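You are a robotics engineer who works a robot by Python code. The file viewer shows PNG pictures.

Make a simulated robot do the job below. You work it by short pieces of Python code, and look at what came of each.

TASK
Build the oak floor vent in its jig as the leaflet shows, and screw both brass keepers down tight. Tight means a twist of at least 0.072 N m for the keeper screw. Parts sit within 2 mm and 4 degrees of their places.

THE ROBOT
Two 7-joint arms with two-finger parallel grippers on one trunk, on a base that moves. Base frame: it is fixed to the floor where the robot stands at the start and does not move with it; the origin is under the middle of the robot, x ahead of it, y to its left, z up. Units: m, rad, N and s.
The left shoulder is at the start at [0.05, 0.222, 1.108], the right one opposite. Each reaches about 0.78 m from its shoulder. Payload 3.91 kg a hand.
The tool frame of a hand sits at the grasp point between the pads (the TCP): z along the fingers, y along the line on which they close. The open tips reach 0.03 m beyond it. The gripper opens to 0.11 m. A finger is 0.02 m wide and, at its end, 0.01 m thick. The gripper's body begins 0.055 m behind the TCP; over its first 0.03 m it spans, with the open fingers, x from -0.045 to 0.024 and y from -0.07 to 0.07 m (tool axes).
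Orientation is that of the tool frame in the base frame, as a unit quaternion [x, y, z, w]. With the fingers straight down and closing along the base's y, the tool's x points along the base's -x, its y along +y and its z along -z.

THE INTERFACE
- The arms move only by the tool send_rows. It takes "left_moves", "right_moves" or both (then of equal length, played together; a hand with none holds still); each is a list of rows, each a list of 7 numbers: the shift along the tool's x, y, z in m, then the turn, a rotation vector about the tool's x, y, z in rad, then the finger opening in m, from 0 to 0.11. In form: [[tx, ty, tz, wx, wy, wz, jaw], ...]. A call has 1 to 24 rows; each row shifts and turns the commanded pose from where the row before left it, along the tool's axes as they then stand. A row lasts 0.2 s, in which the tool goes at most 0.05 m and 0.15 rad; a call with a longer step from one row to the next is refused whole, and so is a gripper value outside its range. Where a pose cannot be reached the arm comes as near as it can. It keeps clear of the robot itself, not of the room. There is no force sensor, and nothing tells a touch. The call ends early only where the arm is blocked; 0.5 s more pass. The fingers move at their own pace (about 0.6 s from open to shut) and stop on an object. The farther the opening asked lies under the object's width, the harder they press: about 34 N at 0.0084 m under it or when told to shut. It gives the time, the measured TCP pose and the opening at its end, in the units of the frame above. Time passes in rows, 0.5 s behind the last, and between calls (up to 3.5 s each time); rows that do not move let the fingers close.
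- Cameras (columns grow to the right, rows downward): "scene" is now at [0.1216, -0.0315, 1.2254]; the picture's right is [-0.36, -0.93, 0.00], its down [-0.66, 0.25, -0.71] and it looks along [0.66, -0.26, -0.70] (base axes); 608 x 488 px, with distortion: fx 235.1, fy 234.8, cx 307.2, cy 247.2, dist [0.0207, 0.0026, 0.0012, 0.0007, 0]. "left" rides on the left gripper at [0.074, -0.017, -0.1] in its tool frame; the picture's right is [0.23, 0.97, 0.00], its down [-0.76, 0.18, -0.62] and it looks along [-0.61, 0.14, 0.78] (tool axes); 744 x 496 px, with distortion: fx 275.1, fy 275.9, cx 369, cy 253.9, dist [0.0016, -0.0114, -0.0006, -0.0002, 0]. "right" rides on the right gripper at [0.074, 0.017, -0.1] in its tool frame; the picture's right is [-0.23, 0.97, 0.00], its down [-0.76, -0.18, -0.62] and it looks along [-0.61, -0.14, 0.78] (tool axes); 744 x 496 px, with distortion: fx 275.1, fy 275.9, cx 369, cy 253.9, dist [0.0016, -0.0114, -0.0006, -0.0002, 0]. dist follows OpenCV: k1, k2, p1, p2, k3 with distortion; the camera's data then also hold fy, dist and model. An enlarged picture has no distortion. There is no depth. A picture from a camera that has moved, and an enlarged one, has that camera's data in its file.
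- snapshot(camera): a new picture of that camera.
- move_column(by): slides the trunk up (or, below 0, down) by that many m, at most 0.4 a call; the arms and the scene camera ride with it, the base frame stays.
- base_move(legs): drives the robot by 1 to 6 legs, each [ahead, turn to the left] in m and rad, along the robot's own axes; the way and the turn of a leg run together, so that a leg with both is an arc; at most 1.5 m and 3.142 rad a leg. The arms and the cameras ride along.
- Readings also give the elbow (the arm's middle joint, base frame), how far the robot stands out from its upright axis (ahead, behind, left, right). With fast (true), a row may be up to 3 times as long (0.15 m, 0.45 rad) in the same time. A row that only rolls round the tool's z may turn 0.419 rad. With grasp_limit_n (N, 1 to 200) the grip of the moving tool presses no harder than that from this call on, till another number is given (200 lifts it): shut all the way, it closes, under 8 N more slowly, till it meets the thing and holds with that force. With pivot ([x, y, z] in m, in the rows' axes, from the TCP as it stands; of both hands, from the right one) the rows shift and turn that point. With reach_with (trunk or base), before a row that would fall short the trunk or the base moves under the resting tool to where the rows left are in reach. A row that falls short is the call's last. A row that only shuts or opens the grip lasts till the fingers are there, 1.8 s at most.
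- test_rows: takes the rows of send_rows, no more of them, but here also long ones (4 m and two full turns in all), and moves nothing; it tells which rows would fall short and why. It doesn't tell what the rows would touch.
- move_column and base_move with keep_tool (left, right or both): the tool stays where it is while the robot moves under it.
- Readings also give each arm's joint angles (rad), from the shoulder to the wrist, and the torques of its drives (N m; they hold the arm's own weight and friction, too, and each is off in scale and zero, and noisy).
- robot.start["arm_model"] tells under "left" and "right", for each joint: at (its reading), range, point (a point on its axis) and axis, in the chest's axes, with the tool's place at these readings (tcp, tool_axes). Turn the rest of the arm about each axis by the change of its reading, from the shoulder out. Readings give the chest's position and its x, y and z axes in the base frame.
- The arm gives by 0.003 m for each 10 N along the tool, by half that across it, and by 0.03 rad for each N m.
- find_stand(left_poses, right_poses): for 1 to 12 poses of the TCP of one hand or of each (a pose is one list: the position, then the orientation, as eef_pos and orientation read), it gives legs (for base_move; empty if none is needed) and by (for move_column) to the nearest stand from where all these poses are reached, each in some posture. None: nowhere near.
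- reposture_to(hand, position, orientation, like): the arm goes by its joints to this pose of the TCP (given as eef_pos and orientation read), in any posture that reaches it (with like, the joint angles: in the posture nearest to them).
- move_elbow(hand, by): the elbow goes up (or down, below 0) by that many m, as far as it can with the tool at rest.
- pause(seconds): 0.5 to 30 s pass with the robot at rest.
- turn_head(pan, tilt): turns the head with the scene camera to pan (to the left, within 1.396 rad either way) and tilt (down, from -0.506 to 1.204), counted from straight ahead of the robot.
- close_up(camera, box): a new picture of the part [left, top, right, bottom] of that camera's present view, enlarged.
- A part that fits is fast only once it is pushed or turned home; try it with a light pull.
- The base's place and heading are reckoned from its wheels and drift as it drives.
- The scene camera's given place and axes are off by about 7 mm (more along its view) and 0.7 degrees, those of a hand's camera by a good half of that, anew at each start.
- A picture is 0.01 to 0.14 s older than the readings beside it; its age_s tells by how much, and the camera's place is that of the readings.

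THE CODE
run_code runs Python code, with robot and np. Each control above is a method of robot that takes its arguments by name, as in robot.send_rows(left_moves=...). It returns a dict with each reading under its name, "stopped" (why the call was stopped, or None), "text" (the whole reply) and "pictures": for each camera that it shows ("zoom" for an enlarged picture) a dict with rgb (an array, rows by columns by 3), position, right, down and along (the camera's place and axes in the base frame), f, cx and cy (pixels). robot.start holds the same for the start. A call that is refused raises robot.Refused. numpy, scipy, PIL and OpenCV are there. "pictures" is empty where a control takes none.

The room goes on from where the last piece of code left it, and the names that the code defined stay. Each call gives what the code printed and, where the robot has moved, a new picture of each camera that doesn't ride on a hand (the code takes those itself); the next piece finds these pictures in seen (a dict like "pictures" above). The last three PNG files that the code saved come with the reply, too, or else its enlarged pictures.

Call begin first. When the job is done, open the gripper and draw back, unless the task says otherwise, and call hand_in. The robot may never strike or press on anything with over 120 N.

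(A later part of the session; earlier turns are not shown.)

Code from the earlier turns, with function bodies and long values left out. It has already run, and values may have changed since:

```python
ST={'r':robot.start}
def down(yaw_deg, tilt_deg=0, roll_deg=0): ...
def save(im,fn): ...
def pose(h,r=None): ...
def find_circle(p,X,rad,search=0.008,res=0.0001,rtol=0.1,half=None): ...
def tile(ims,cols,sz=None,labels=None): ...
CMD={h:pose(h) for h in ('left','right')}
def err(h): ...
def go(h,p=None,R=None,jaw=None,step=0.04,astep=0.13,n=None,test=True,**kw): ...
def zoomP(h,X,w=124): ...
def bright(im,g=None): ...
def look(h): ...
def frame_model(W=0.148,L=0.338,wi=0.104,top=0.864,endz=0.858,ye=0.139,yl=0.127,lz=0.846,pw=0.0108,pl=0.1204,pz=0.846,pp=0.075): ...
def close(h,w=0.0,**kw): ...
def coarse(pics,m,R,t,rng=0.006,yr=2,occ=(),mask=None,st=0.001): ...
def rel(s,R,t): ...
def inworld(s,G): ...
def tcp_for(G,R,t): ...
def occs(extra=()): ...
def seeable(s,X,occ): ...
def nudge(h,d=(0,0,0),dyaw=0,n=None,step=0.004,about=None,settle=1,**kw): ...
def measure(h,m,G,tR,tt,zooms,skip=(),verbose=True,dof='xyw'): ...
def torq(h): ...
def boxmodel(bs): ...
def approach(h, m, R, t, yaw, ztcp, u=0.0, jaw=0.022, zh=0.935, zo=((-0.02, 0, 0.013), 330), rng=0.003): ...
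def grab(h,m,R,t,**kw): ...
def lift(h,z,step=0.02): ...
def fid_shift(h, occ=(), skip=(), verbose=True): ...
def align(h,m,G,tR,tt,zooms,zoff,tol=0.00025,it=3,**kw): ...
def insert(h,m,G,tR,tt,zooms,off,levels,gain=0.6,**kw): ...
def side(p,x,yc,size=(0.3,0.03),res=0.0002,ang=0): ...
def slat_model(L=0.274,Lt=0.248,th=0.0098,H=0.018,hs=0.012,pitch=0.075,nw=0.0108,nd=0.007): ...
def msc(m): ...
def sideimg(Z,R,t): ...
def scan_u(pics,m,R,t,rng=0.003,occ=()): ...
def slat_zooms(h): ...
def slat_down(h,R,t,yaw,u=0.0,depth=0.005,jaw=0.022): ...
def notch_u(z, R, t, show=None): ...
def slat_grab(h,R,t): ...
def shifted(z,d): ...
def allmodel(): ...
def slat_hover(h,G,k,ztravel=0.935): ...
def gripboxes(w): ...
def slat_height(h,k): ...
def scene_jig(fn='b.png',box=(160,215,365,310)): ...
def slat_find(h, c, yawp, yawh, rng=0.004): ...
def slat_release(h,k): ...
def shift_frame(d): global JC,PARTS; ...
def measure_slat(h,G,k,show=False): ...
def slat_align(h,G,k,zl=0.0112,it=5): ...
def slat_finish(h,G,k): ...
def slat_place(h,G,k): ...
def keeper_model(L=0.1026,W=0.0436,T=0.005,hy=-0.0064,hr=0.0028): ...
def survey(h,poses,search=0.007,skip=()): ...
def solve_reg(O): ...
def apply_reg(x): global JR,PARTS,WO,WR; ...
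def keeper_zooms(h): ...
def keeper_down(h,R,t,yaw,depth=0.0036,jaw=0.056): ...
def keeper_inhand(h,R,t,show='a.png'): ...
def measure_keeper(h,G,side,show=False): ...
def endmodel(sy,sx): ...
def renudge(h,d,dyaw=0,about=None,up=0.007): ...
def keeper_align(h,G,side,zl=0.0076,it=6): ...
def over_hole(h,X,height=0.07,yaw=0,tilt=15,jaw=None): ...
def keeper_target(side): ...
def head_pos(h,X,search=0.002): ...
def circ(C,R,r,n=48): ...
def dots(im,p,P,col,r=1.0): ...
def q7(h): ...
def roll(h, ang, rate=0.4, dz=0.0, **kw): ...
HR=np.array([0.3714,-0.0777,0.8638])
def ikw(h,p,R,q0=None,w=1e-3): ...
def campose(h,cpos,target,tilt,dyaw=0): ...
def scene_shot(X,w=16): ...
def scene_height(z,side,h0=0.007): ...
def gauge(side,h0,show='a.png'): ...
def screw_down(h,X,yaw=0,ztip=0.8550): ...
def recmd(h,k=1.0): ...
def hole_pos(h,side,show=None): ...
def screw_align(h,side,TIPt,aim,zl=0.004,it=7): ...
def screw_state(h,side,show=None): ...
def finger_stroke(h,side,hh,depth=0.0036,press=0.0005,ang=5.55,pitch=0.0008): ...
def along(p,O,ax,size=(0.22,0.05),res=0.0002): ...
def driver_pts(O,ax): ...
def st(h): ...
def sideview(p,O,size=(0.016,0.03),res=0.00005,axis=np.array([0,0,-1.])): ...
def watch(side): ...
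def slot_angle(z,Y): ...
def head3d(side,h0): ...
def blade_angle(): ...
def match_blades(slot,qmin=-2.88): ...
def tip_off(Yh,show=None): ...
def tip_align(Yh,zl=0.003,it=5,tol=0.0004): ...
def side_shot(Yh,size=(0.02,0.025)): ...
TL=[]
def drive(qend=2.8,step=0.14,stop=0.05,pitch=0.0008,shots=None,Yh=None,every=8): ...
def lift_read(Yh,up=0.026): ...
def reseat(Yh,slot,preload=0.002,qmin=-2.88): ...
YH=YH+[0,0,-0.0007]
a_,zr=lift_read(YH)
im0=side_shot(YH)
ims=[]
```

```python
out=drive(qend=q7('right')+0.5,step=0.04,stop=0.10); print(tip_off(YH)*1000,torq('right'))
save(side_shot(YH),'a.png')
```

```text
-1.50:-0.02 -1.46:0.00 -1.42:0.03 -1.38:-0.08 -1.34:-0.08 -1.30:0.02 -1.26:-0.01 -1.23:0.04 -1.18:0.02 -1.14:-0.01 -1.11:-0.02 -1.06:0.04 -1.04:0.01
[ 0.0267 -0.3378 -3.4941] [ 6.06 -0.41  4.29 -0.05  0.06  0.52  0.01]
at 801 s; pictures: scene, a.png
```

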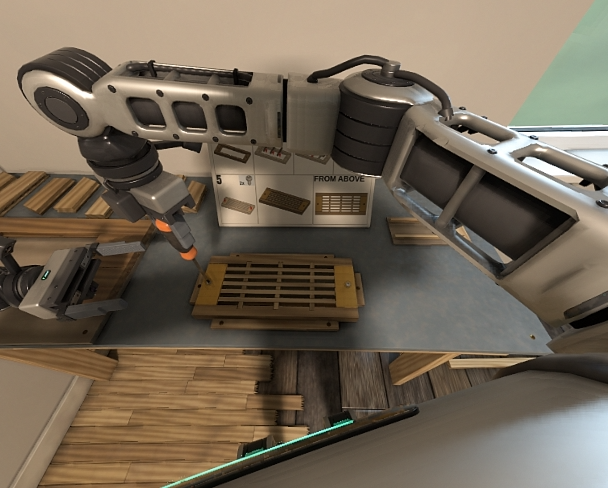

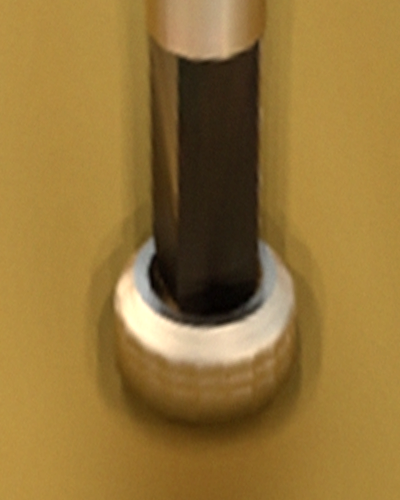

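```python
def drive(qend=2.8,step=0.1,stop=0.09,two=0.045,pitch=0.0008,shots=None,Yh=None,every=8):
    out=[]; i=0
    while q7('right')<qend-1e-3:
        a_=min(step,qend-q7('right'))
        if a_<0.02: break
        roll('right',a_,dz=pitch*a_/2/np.pi); t=torq('right'); out.append((q7('right'),t[6])); TL.append((ST['r']['clock'],q7('right'),t[6],pose('right')[0][2])); i+=1
        if shots is not None and i%every==0: shots.append(side_shot(Yh))
        if t[6]>=stop or (len(out)>1 and min(out[-1][1],out[-2][1])>=two): print('torque rose'); break
    print(' '.join(f'{q_:.2f}:{t_:.2f}' for q_,t_ in out)); return out
ims=[]; out=drive(qend=2.85,shots=ims,Yh=YH,every=10); print(tip_off(YH)*1000,torq('right'))
ims.append(side_shot(YH)); save(tile(ims,len(ims),(300,375)),'a.png')
```

```text
torque rose
-0.94:-0.03 -0.84:0.01 -0.74:0.01 -0.64:-0.02 -0.54:-0.11 -0.45:0.01 -0.34:-0.02 -0.23:0.03 -0.13:0.00 -0.04:-0.08 0.06:-0.01 0.16:0.00 0.26:0.03 0.36:0.02 0.46:0.02 0.56:0.00 0.66:-0.01 0.76:0.04 0.86:0.05 0.96:0.04 1.06:0.00 1.16:-0.02 1.26:0.01 1.36:0.02 1.46:0.04 1.56:-0.10 1.66:-0.09 1.76:-0.10 1.86:-0.02 1.96:0.00 2.06:0.00 2.16:0.03 2.26:0.03 2.36:0.02 2.46:0.06 2.56:0.08
[ 0.243   0.0993 -4.0699] [ 5.75  0.    4.23 -0.18  0.16  0.18  0.08]
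at 822 s; pictures: scene, a.png
```

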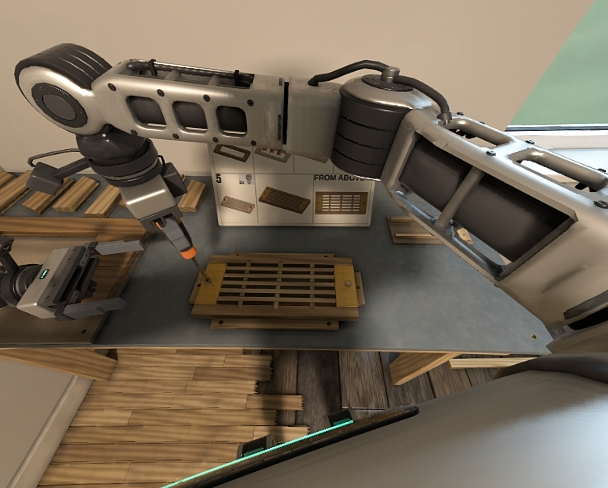

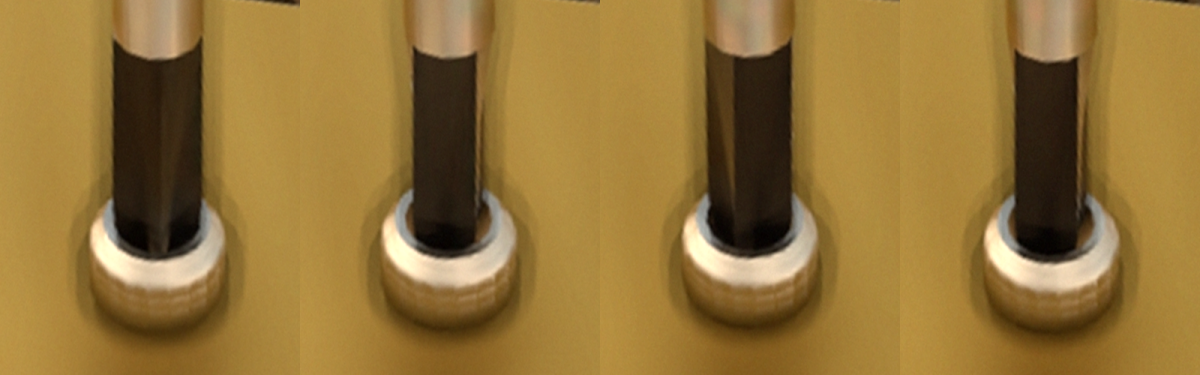

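```python
print(q7('right'), torq('right'))
```

```text
2.56 [ 5.75  0.    4.23 -0.18  0.16  0.18  0.08]
at 822 s; pictures: none, as the robot has not moved
```

```python
shots=[side_shot(YH)]
print([torq('right')[6] for i in range(3)])
o=drive(qend=2.85,step=0.04,stop=0.16,two=0.12,shots=shots,Yh=YH,every=3)
shots.append(side_shot(YH))
save(np.hstack(shots),'a.png')
print(st('right'))
```

```text
[np.float64(0.08), np.float64(0.08), np.float64(0.08)]
2.60:0.07 2.63:0.07 2.68:0.10 2.72:0.10 2.75:0.09 2.80:0.08 2.84:0.08
right [1.531, -0.176, -1.438, 1.185, 1.478, -1.684, 2.838] elbow [ 0.366  -0.057   1.2027] chest [ 0.0004 -0.0007  1.2098] [ 0.68  1.24  4.68  0.15 -0.2   0.21]
None
at 826 s; pictures: scene, a.png
```

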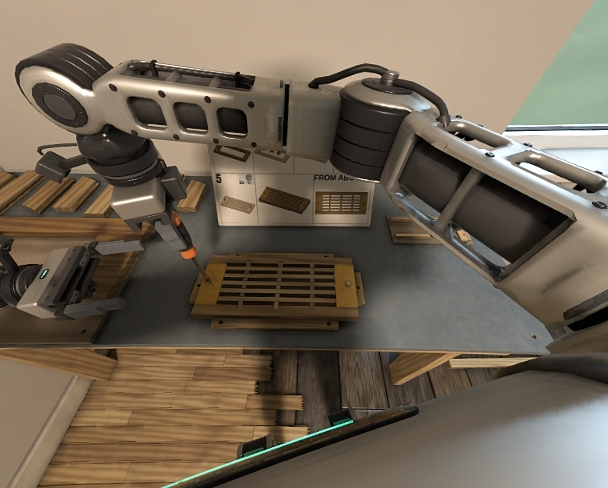

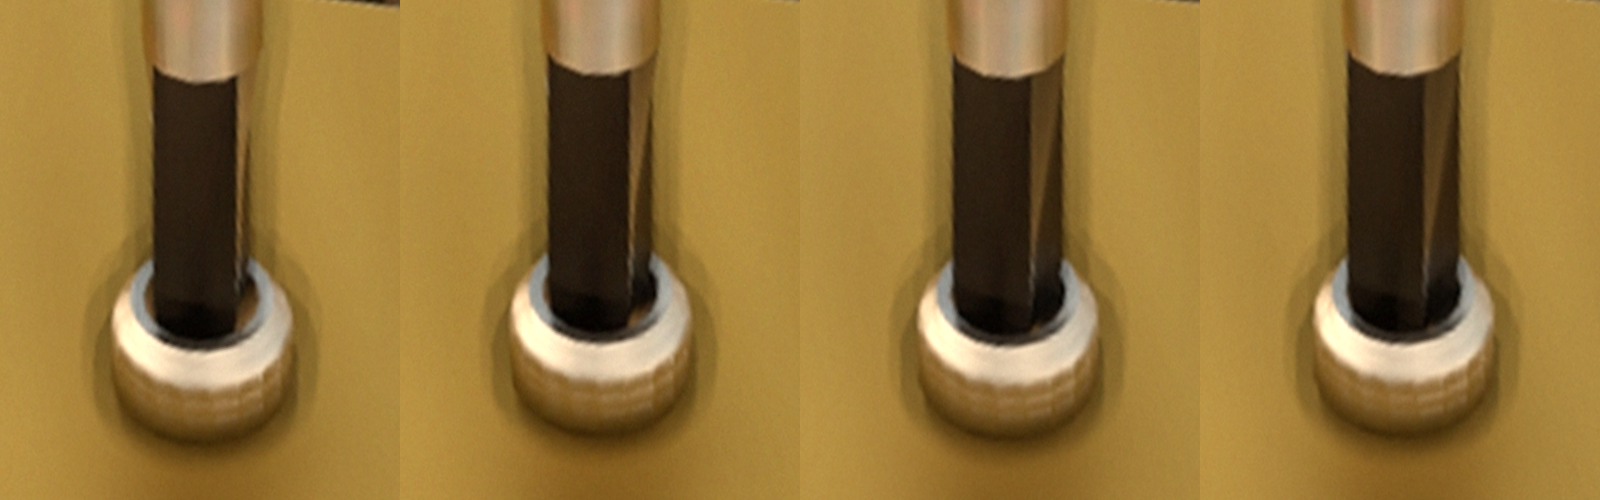

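```python
roll('right',-0.04)
a_,zr=lift_read(YH)
Y,e,sa_,im=head3d('L',0.0042)
print(np.round(Y,5),e,sa_, 'h',(Y[2]-0.8638)*1000)
save(im,'a.png')
```

```text
blade was 33.4 slot now [34.83  0.25]
[0.3737 0.2309 0.8683] [array([-5.2,  0.2]), array([-5.4, -0.8])] (np.float64(34.72749902612933), np.float64(0.2563009684988961)) h 4.529114543821766
at 829 s; pictures: scene, a.png
```

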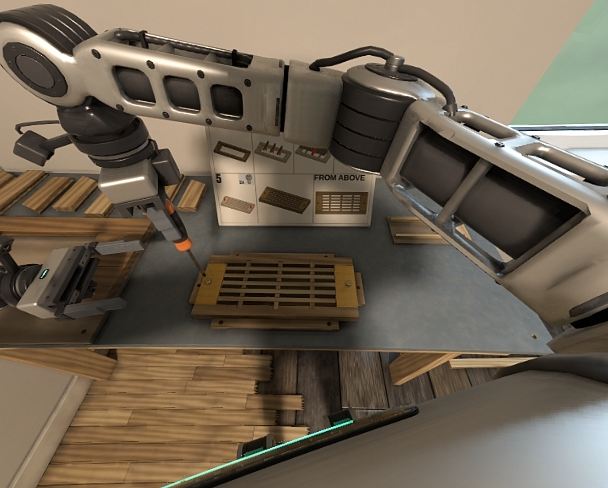

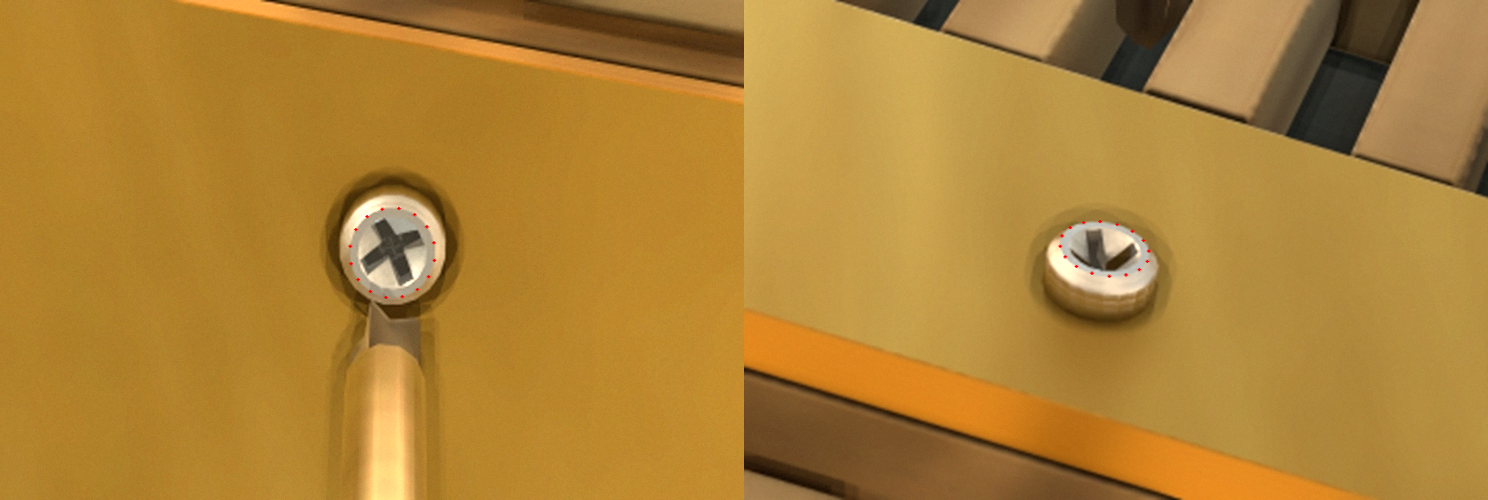

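```python
YH=np.array([0.3735,0.2309,0.8679])
off=reseat(YH,34.7,preload=0.003,qmin=-1.6)
shots=[side_shot(YH)]
print(q7('right'))
save(np.hstack(shots),'a.png')
```

```text
blade 34.8 slot 34.7 q7 -0.356
tip-head [-0.36  1.   18.28]
tip-head [-0.36 -0.5   3.28]
tip-head [0.4  0.18 2.25]
seated [-0.07 -0.21 -3.59] [ 7.85  0.54  5.83 -0.14 -0.12  0.12 -0.09]
-0.356
at 837 s; pictures: scene, a.png
```

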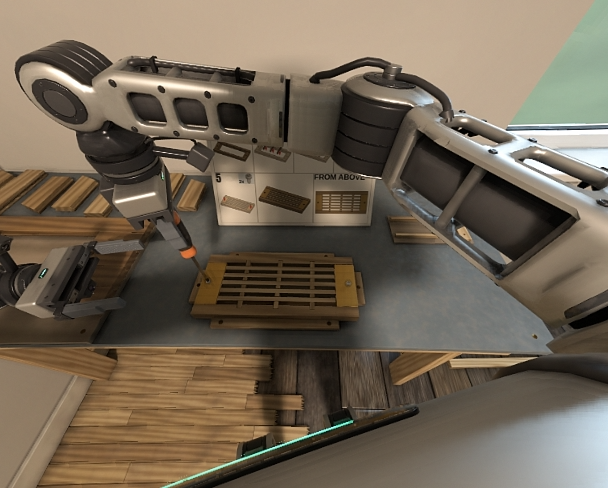

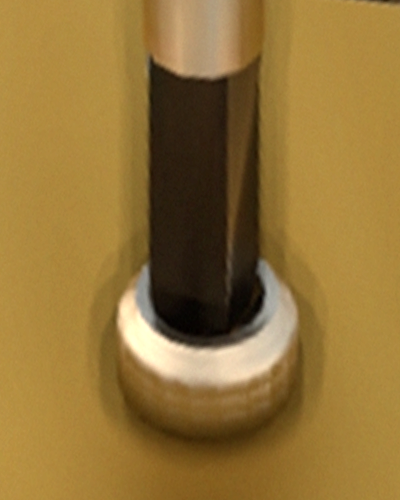

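```python
shots=[]
o=drive(qend=0.6,step=0.05,stop=0.17,two=0.14,shots=shots,Yh=YH,every=6)
shots.append(side_shot(YH))
save(np.hstack(shots),'a.png')
print(torq('right'), err('right'))
```

```text
torque rose
-0.31:-0.05 -0.26:0.11 -0.21:0.08 -0.16:0.09 -0.12:0.11 -0.06:0.03 -0.01:0.13 0.04:0.14 0.09:0.14
[ 7.05  0.57  5.56  0.16 -0.16 -0.05  0.14] [ 0.388  -0.2269  3.665   0.4121 -0.0286  0.3458]
at 841 s; pictures: scene, a.png
```

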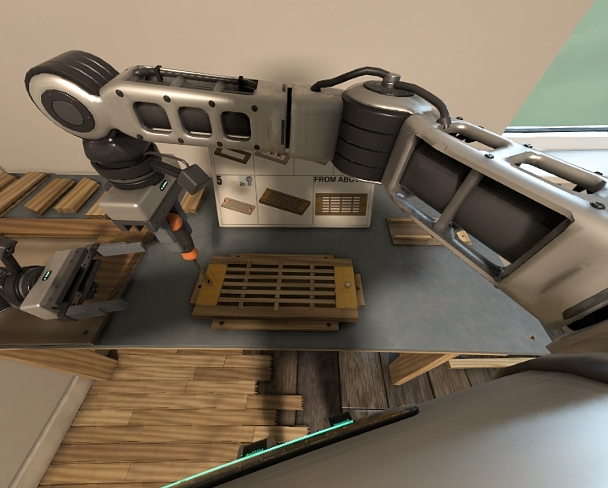

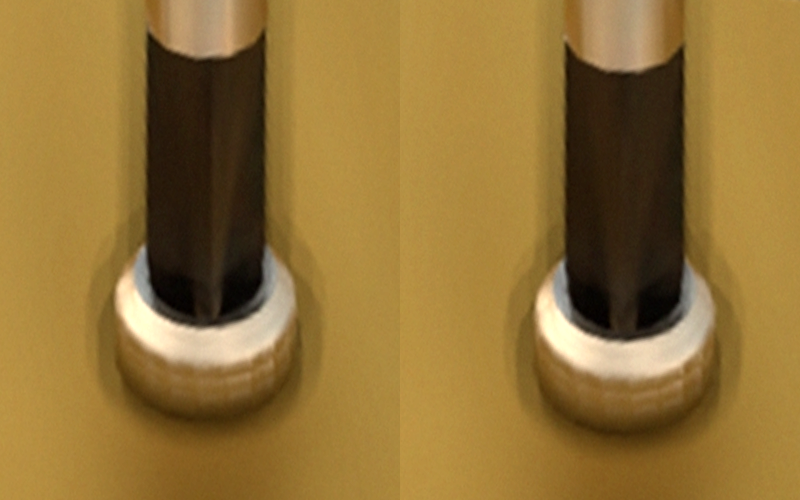

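```python
roll('right',-0.03)
a_,zr=lift_read(YH,up=0.03)
Y,e,sa_,im=head3d('L',0.0040)
print(np.round(Y,5),e,sa_, 'h',(Y[2]-0.8638)*1000)
save(im,'a.png')
# idle reference of the wrist torque in free air, same wrist angles, same step
t=[]
for i in range(8):
    roll('right',0.05); t.append(torq('right')[6])
print('idle cw',t)
t=[]
for i in range(6):
    roll('right',-0.05); t.append(torq('right')[6])
print('idle ccw',t)
```

```text
blade was 10.7 slot now [13.93  0.24]
[0.3728 0.2306 0.868 ] [array([ 5.4, -2.3]), array([-6. , -1.8])] (np.float64(13.82284601758911), np.float64(0.24137552231027834)) h 4.212811078370238
idle cw [np.float64(0.01), np.float64(-0.02), np.float64(0.03), np.float64(0.01), np.float64(0.02), np.float64(-0.11), np.float64(0.0), np.float64(-0.01)]
idle ccw [np.float64(-0.08), np.float64(-0.05), np.float64(-0.08), np.float64(0.0), np.float64(-0.09), np.float64(-0.1)]
at 853 s; pictures: scene, a.png
```

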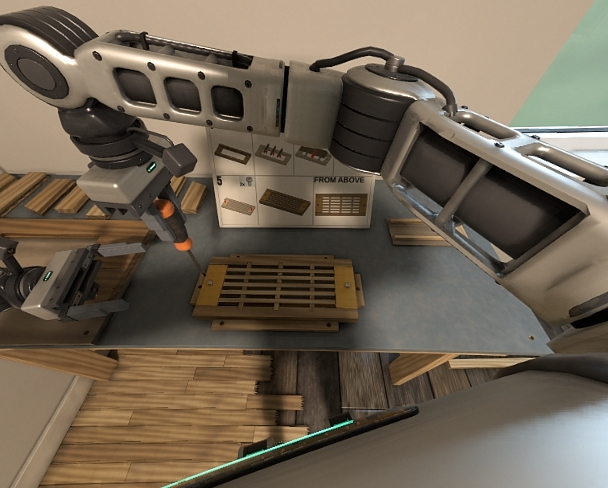

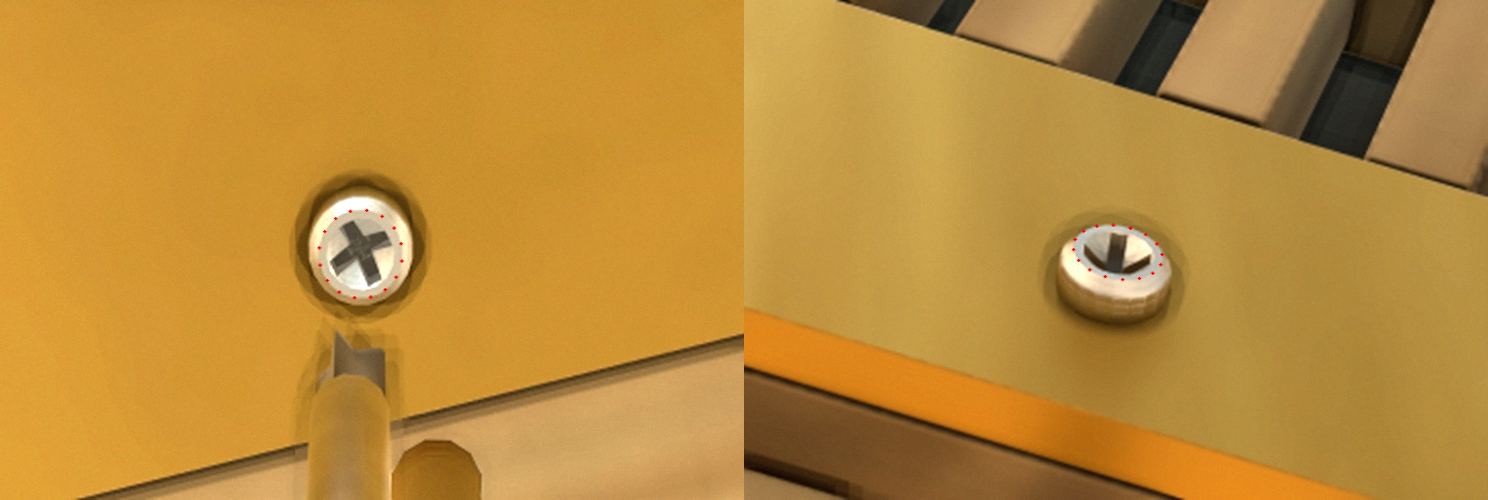

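```python
recmd('right'); print(CMD['right'][0], q7('right')); st('right'); st('left')
p,R=CMD['right']
print(R, watch('R')[0], pose('left')[0])
```

```text
[0.3746 0.2309 1.0714] 0.152
right [1.566, -0.182, -1.403, 1.171, 1.503, -1.724, 0.152] elbow [ 0.369  -0.0525  1.2211] chest [0.0008 0.0001 1.2166] [-0.09  0.4   0.12  0.02  0.05  0.  ]
left [0.579, 0.956, -0.878, 1.203, -0.408, 1.534, -1.918] elbow [0.0359 0.4823 1.0691] chest [0.0008 0.0001 1.2166] [ 1.32 -0.5   1.04 -0.13 -0.21  0.17]
[[-0.1091 -0.994  -0.0034]
 [-0.994   0.1091  0.0007]
 [-0.0004  0.0035 -1.    ]] [0.3317 0.043  0.9638] [0.3343 0.3507 0.9648]
at 853 s; pictures: none, as the robot has not moved
```

```python
p,R=CMD['right']; yaw=np.degrees(np.arctan2(-R[1,0],-R[0,0])); print(yaw, np.round(down(yaw)-R,3))
Rr=down(yaw)
lift('right',1.095)
print(go('right',(HR[0],HR[1],1.095),Rr,step=0.03))
print(go('right',(HR[0],HR[1]-0.0005,1.077),Rr,step=0.01)); st('right')
recmd('left')
pw,Rw=watch('R')
print(go('left',(0.333,0.351,0.995),Rw,step=0.02))
print(go('left',(0.332,0.20,0.995),Rw,step=0.03)); st('left')
```

```text
83.73675352641267 [[-0.    -0.     0.003]
 [-0.     0.    -0.001]
 [ 0.    -0.003 -0.   ]]
[-1.19  0.73 -0.7   0.03 -0.32  0.  ]
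[-1.21  0.28 -0.5   0.03 -0.32  0.  ]
right [1.51, 0.892, -1.299, 2.229, 1.672, -1.77, 0.147] elbow [ 0.3597 -0.3607  1.2085] chest [ 0.0004 -0.0001  1.2137] [-1.21  0.28 -0.5   0.03 -0.32  0.  ]
[ 2.42  2.04  1.4  -0.04 -0.07  0.17]
[ 3.32 -0.6  -1.3  -0.02 -0.18  0.29]
left [0.506, 0.918, -0.902, 1.719, -0.504, 1.028, -1.765] elbow [0.0303 0.4732 1.051 ] chest [ 0.0003 -0.0001  1.2137] [ 3.32 -0.6  -1.3  -0.02 -0.18  0.29]
at 860 s; pictures: scene
```

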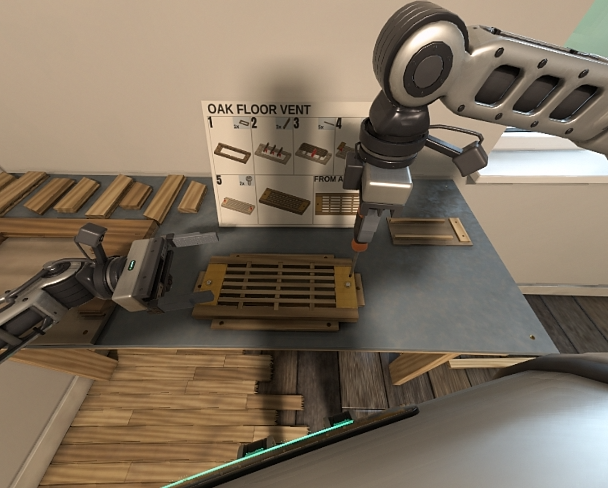

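```python
print(go('left',(pw[0]-0.003,pw[1],0.995),Rw,step=0.025))
print(go('left',(pw[0]-0.003,pw[1],0.968),Rw,step=0.01)); st('left')
Y,e,sa_,im=head3d('R',0.005)
print(np.round(Y,5),e,sa_, 'h',(Y[2]-0.8638)*1000)
save(im,'a.png'); save(look('left')['rgb'],'b.png')
```

```text
[ 0.84  0.42 -0.6  -0.04 -0.07  0.17]
[ 0.75  0.71 -0.   -0.2  -0.16  0.23]
left [0.529, 0.627, -1.124, 1.813, -0.74, 0.642, -1.682] elbow [0.0767 0.4168 1.0024] chest [ 0.0003 -0.0016  1.2129] [ 0.75  0.71 -0.   -0.2  -0.16  0.23]
[ 0.3711 -0.0778  0.8691] [array([ 0.2, -0.1]), array([-0.2, -0.1])] (np.float64(21.037350888034396), np.float64(0.23092769793555498)) h 5.316836170672468
at 863 s; pictures: scene, a.png, b.png
```

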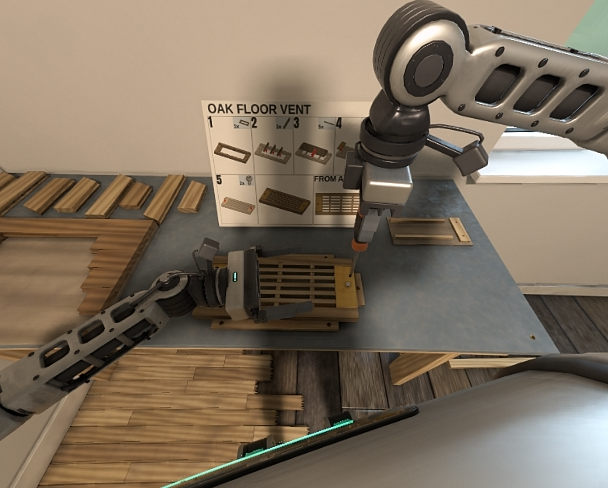

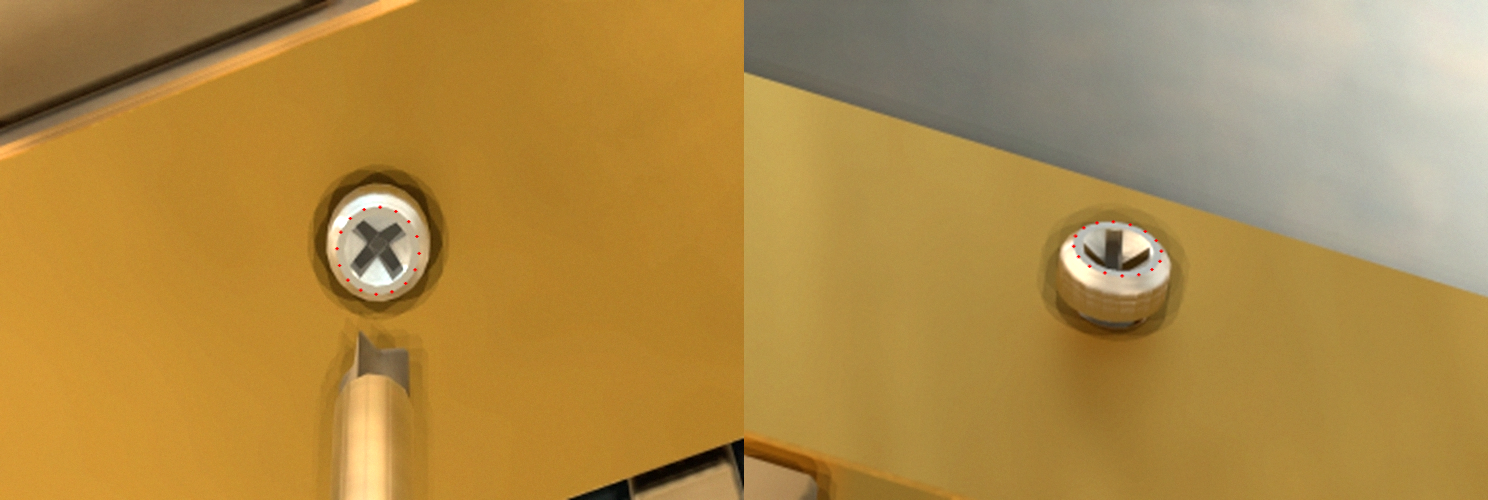

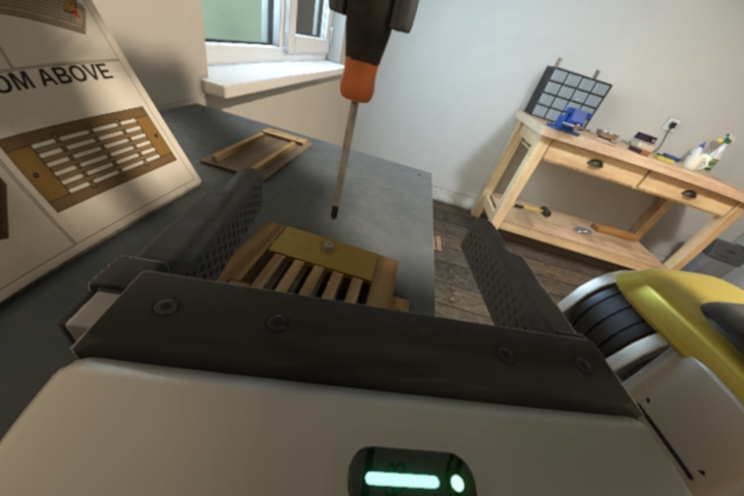

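```python
YL_=YH.copy(); YH=np.array([0.3711,-0.0778,0.8690])
off=reseat(YH,21.0,preload=0.002)
print(q7('right')); st('right')
save(np.hstack([side_shot(YH)]),'b.png')
```

```text
blade 20.6 slot 21.0 q7 -1.693
tip-head [ 0.24 -1.83 29.86]
tip-head [-0.27  0.11  1.55]
seated [ 0.43 -0.16 -2.2 ] [ 4.74  0.75  4.52  0.08  0.31  0.28 -0.03]
-1.693
right [1.407, 0.89, -1.295, 2.244, 1.573, -1.754, -1.693] elbow [ 0.3591 -0.36    1.1809] chest [-0.0002 -0.0004  1.2099] [-1.44 -1.07  1.71 -0.34 -0.55 -0.56]
at 869 s; pictures: scene, a.png, b.png
```

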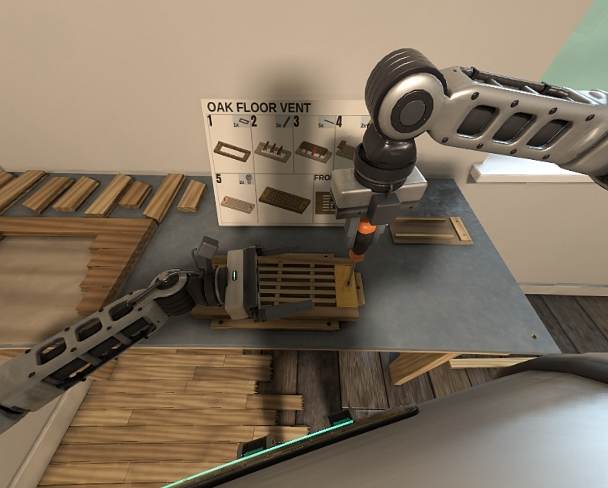

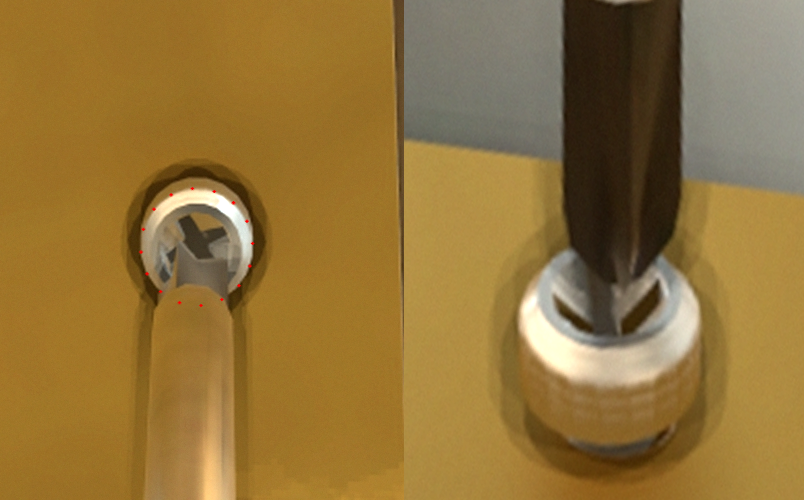

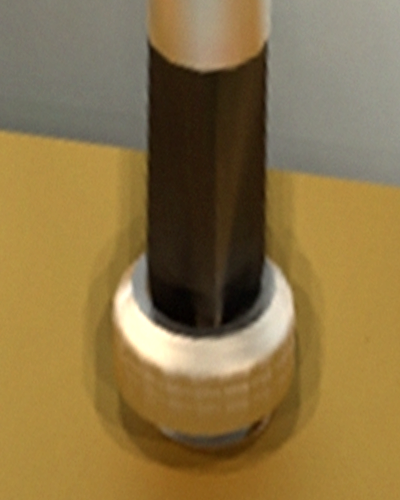

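```python
nudge('right',(0,0,-0.0008),step=0.001)
shots=[]
o=drive(qend=2.8,step=0.12,stop=0.09,two=0.055,shots=shots,Yh=YH,every=10)
shots.append(side_shot(YH))
save(np.hstack(shots),'a.png'); st('right')
```

```text
-1.58:0.01 -1.46:0.00 -1.35:0.00 -1.23:0.02 -1.11:0.00 -0.99:-0.07 -0.87:0.01 -0.75:0.02 -0.63:-0.07 -0.51:0.02 -0.39:0.03 -0.26:-0.01 -0.15:0.02 -0.03:0.04 0.09:0.01 0.21:0.05 0.34:0.00 0.45:0.00 0.58:0.02 0.69:-0.02 0.81:0.00 0.93:0.00 1.06:-0.02 1.18:0.01 1.29:0.02 1.42:0.01 1.53:0.01 1.65:0.00 1.77:0.01 1.89:-0.01 2.01:0.01 2.13:0.01 2.25:0.02 2.37:0.01 2.50:0.02 2.62:0.01 2.74:-0.01 2.81:-0.09
right [1.374, 0.883, -1.272, 2.241, 1.555, -1.766, 2.805] elbow [ 0.3581 -0.3578  1.1801] chest [ 0.0009 -0.0001  1.2134] [-1.39 -0.21  2.08 -0.2  -0.41 -0.4 ]
at 893 s; pictures: scene, a.png
```

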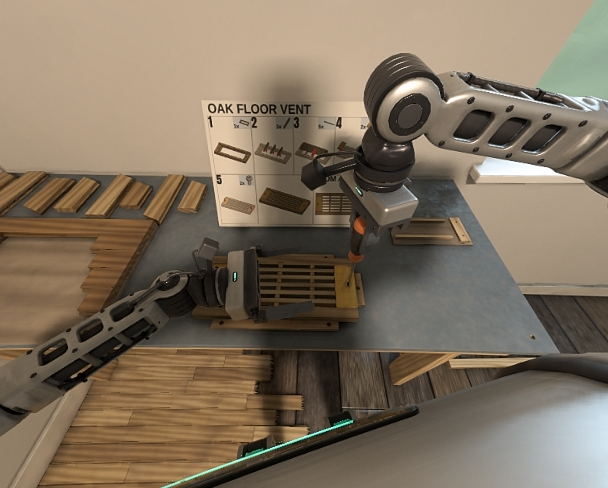

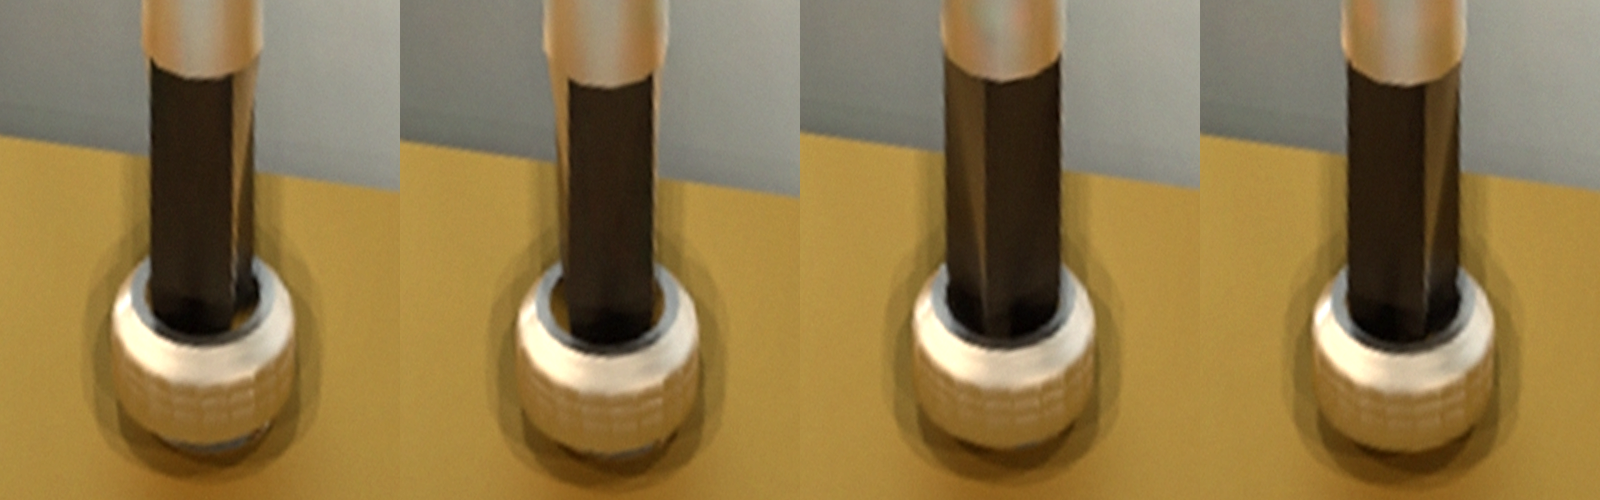

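```python
YH=YH-[0,0,0.00055]
a_,zr=lift_read(YH)
off=reseat(YH,a_,preload=0.003)
print(q7('right')); st('right')
save(np.hstack([side_shot(YH)]),'b.png')
```

```text
blade was 32.7 slot now [15.23  0.03]
blade 15.2 slot 15.2 q7 -1.599
tip-head [ 0.04 -0.28 21.41]
tip-head [-0.66  0.98  1.86]
tip-head [-0.25  0.47  0.59]
seated [ 0.46 -0.3  -1.2 ] [ 4.63  0.65  4.11 -0.12 -0.02  0.11 -0.05]
-1.609
right [1.36, 0.887, -1.255, 2.236, 1.559, -1.773, -1.609] elbow [ 0.3576 -0.3588  1.1781] chest [ 0.0007 -0.      1.2136] [-1.09 -0.11  4.19  0.02 -0.11 -0.68]
at 904 s; pictures: scene, a.png, b.png
```

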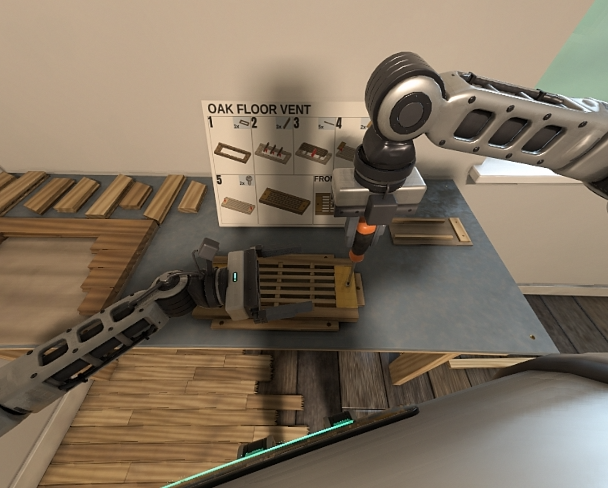

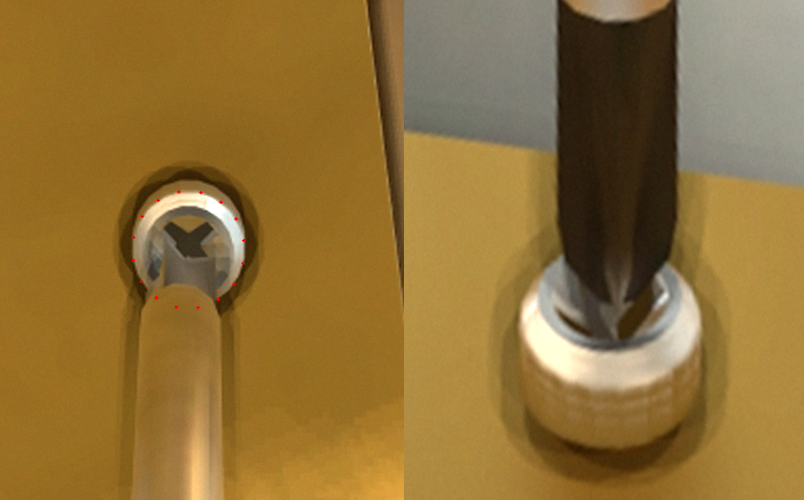

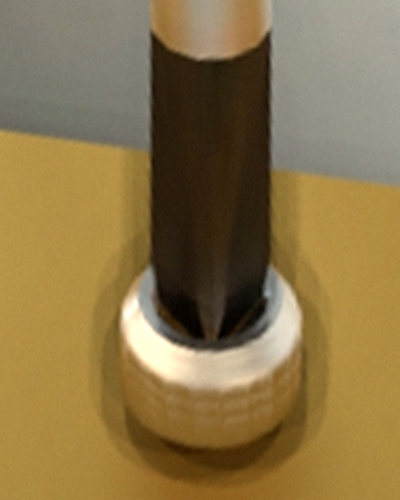

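```python
nudge('right',(0,0,0.008),step=0.002,settle=0); nudge('right',(0,0,0.026),step=0.006)
Y,e,sa_,im=head3d('R',0.0047)
print(np.round(Y,5),e,sa_, 'h',(Y[2]-0.8638)*1000)
save(im,'a.png')
```

```text
[ 0.3707 -0.0771  0.8688] [array([0.5, 1. ]), array([-1.1,  0.1])] (np.float64(34.409687421246495), np.float64(0.23139487111590937)) h 5.004368078517563
at 907 s; pictures: scene, a.png
```

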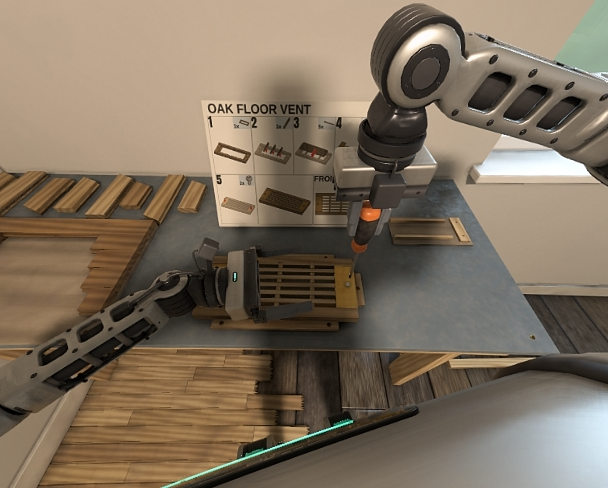

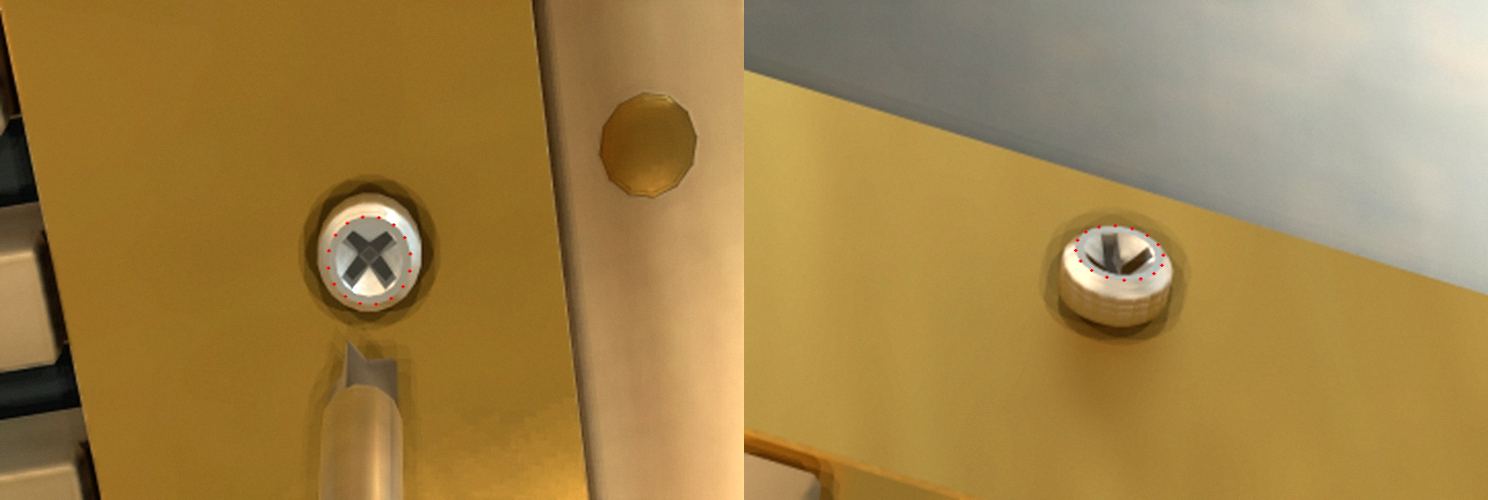

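```python
YH=np.array([0.3709,-0.0774,0.8686])
off=reseat(YH,34.0,preload=0.003)
print(q7('right')); st('right')
save(np.hstack([side_shot(YH)]),'b.png')
```

```text
blade 33.7 slot 34.0 q7 -1.918
tip-head [-0.16  0.45 28.54]
tip-head [ 0.68 -0.17  2.64]
seated [ 0.36 -0.19 -2.66] [ 4.69  0.54  3.98 -0.16 -0.03  0.13 -0.05]
-1.932
right [1.41, 0.897, -1.326, 2.238, 1.564, -1.728, -1.932] elbow [ 0.3597 -0.3626  1.1903] chest [-0.0005  0.0001  1.2166] [-0.76  1.13  3.48 -0.28 -0.22 -0.56]
at 912 s; pictures: scene, a.png, b.png
```

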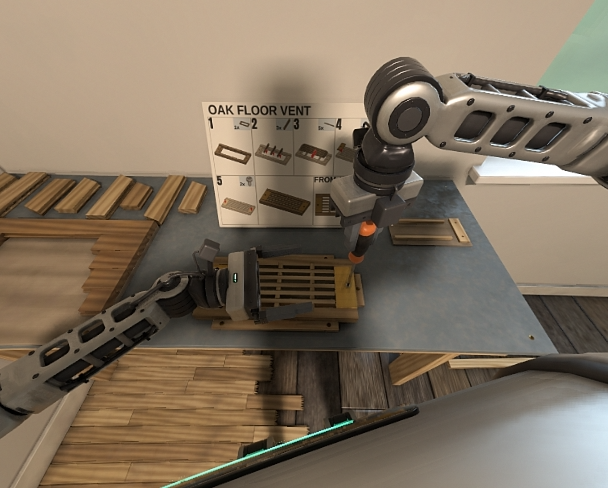

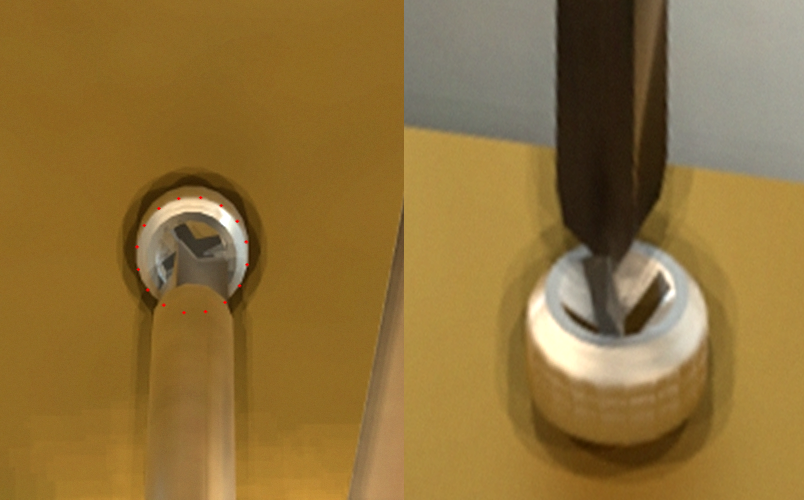

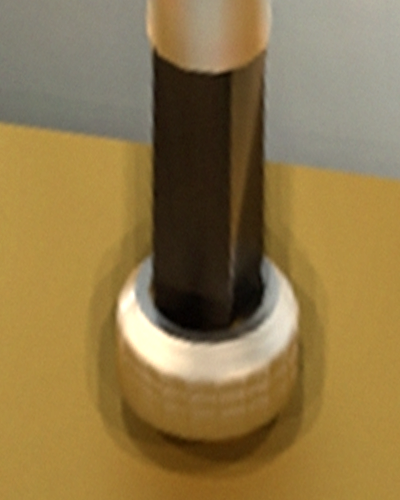

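```python
shots=[]
o=drive(qend=2.8,step=0.11,stop=0.11,two=0.07,shots=shots,Yh=YH,every=11)
shots.append(side_shot(YH))
save(np.hstack(shots),'a.png'); st('right')
```

```text
-1.83:0.01 -1.72:0.01 -1.61:0.03 -1.49:0.00 -1.39:0.01 -1.28:0.03 -1.17:0.01 -1.06:0.03 -0.95:-0.01 -0.83:0.01 -0.72:0.00 -0.62:0.01 -0.51:0.02 -0.39:0.01 -0.29:0.02 -0.17:0.03 -0.07:0.02 0.04:0.01 0.16:-0.03 0.26:0.00 0.38:0.01 0.48:0.03 0.59:0.01 0.70:0.01 0.81:-0.03 0.92:0.00 1.03:-0.05 1.14:-0.01 1.25:-0.03 1.36:-0.02 1.48:0.02 1.58:-0.08 1.70:0.01 1.80:-0.02 1.91:0.00 2.02:0.01 2.13:0.03 2.24:-0.02 2.34:-0.01 2.47:-0.09 2.58:0.04 2.68:0.01 2.79:0.01
right [1.405, 0.906, -1.306, 2.246, 1.569, -1.733, 2.786] elbow [ 0.3559 -0.3633  1.1846] chest [0.0007 0.0007 1.2128] [-2.97 -1.22  3.48  0.26 -0.25  0.03]
at 937 s; pictures: scene, a.png
```

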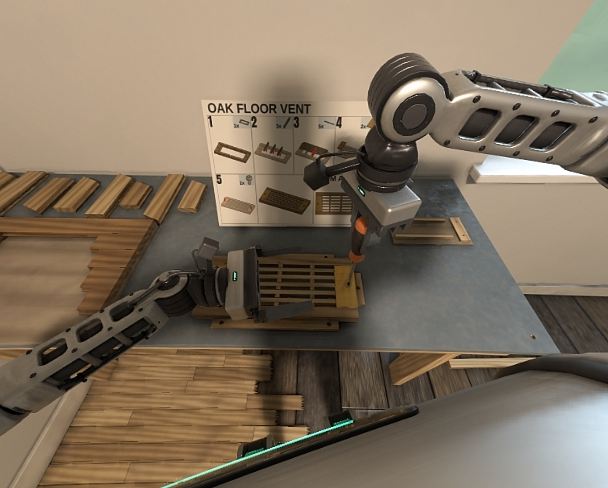

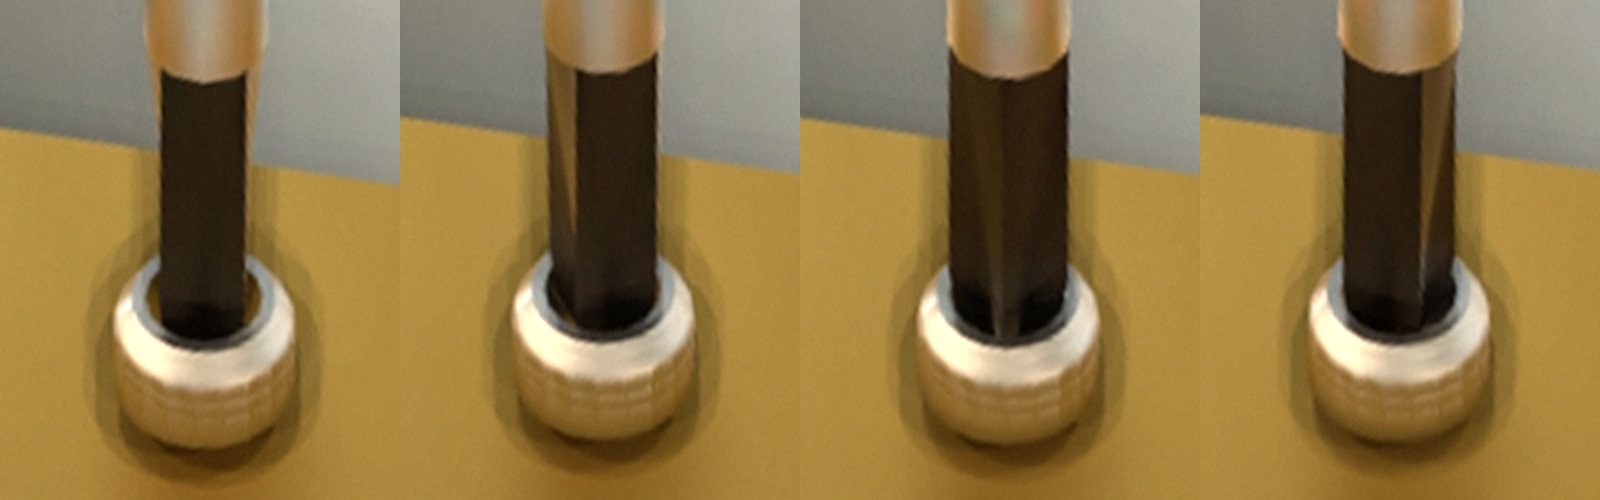

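```python
YH=YH-[0,0,0.0005]
look('right'); b0=blade_angle()
a_,zr=lift_read(YH,up=0.034)
Y,e,sa_,im=head3d('R',0.0042)
print(np.round(Y,5),e,sa_, 'h',(Y[2]-0.8638)*1000)
save(im,'c.png')
slot=sa_[0] if sa_[1]>0.15 else b0+2
YH=np.r_[Y[:2],YH[2]]
off=reseat(YH,slot,preload=0.003)
print(q7('right')); st('right')
save(np.hstack([side_shot(YH)]),'b.png')
```

```text
blade was 33.2 slot now [15.7   0.04]
[ 0.3711 -0.0786  0.867 ] [array([-5.2,  0.3]), array([-5.5, -0.9])] (np.float64(16.140496622519123), np.float64(0.03483727877449454)) h 3.1784679880410005
blade 34.8 slot 35.2 q7 -1.937
tip-head [-0.43 -0.4  28.69]
tip-head [0.4  0.05 1.79]
seated [-0.84  1.06 -2.57] [ 4.53  0.32  4.21 -0.15 -0.1   0.22 -0.01]
-1.951
right [1.395, 0.895, -1.285, 2.241, 1.571, -1.752, -1.951] elbow [ 0.3534 -0.3621  1.1825] chest [-0.0001  0.0003  1.2105] [-1.63  0.46  3.36  0.12 -0.32 -0.33]
at 947 s; pictures: scene, c.png, a.png, b.png
```

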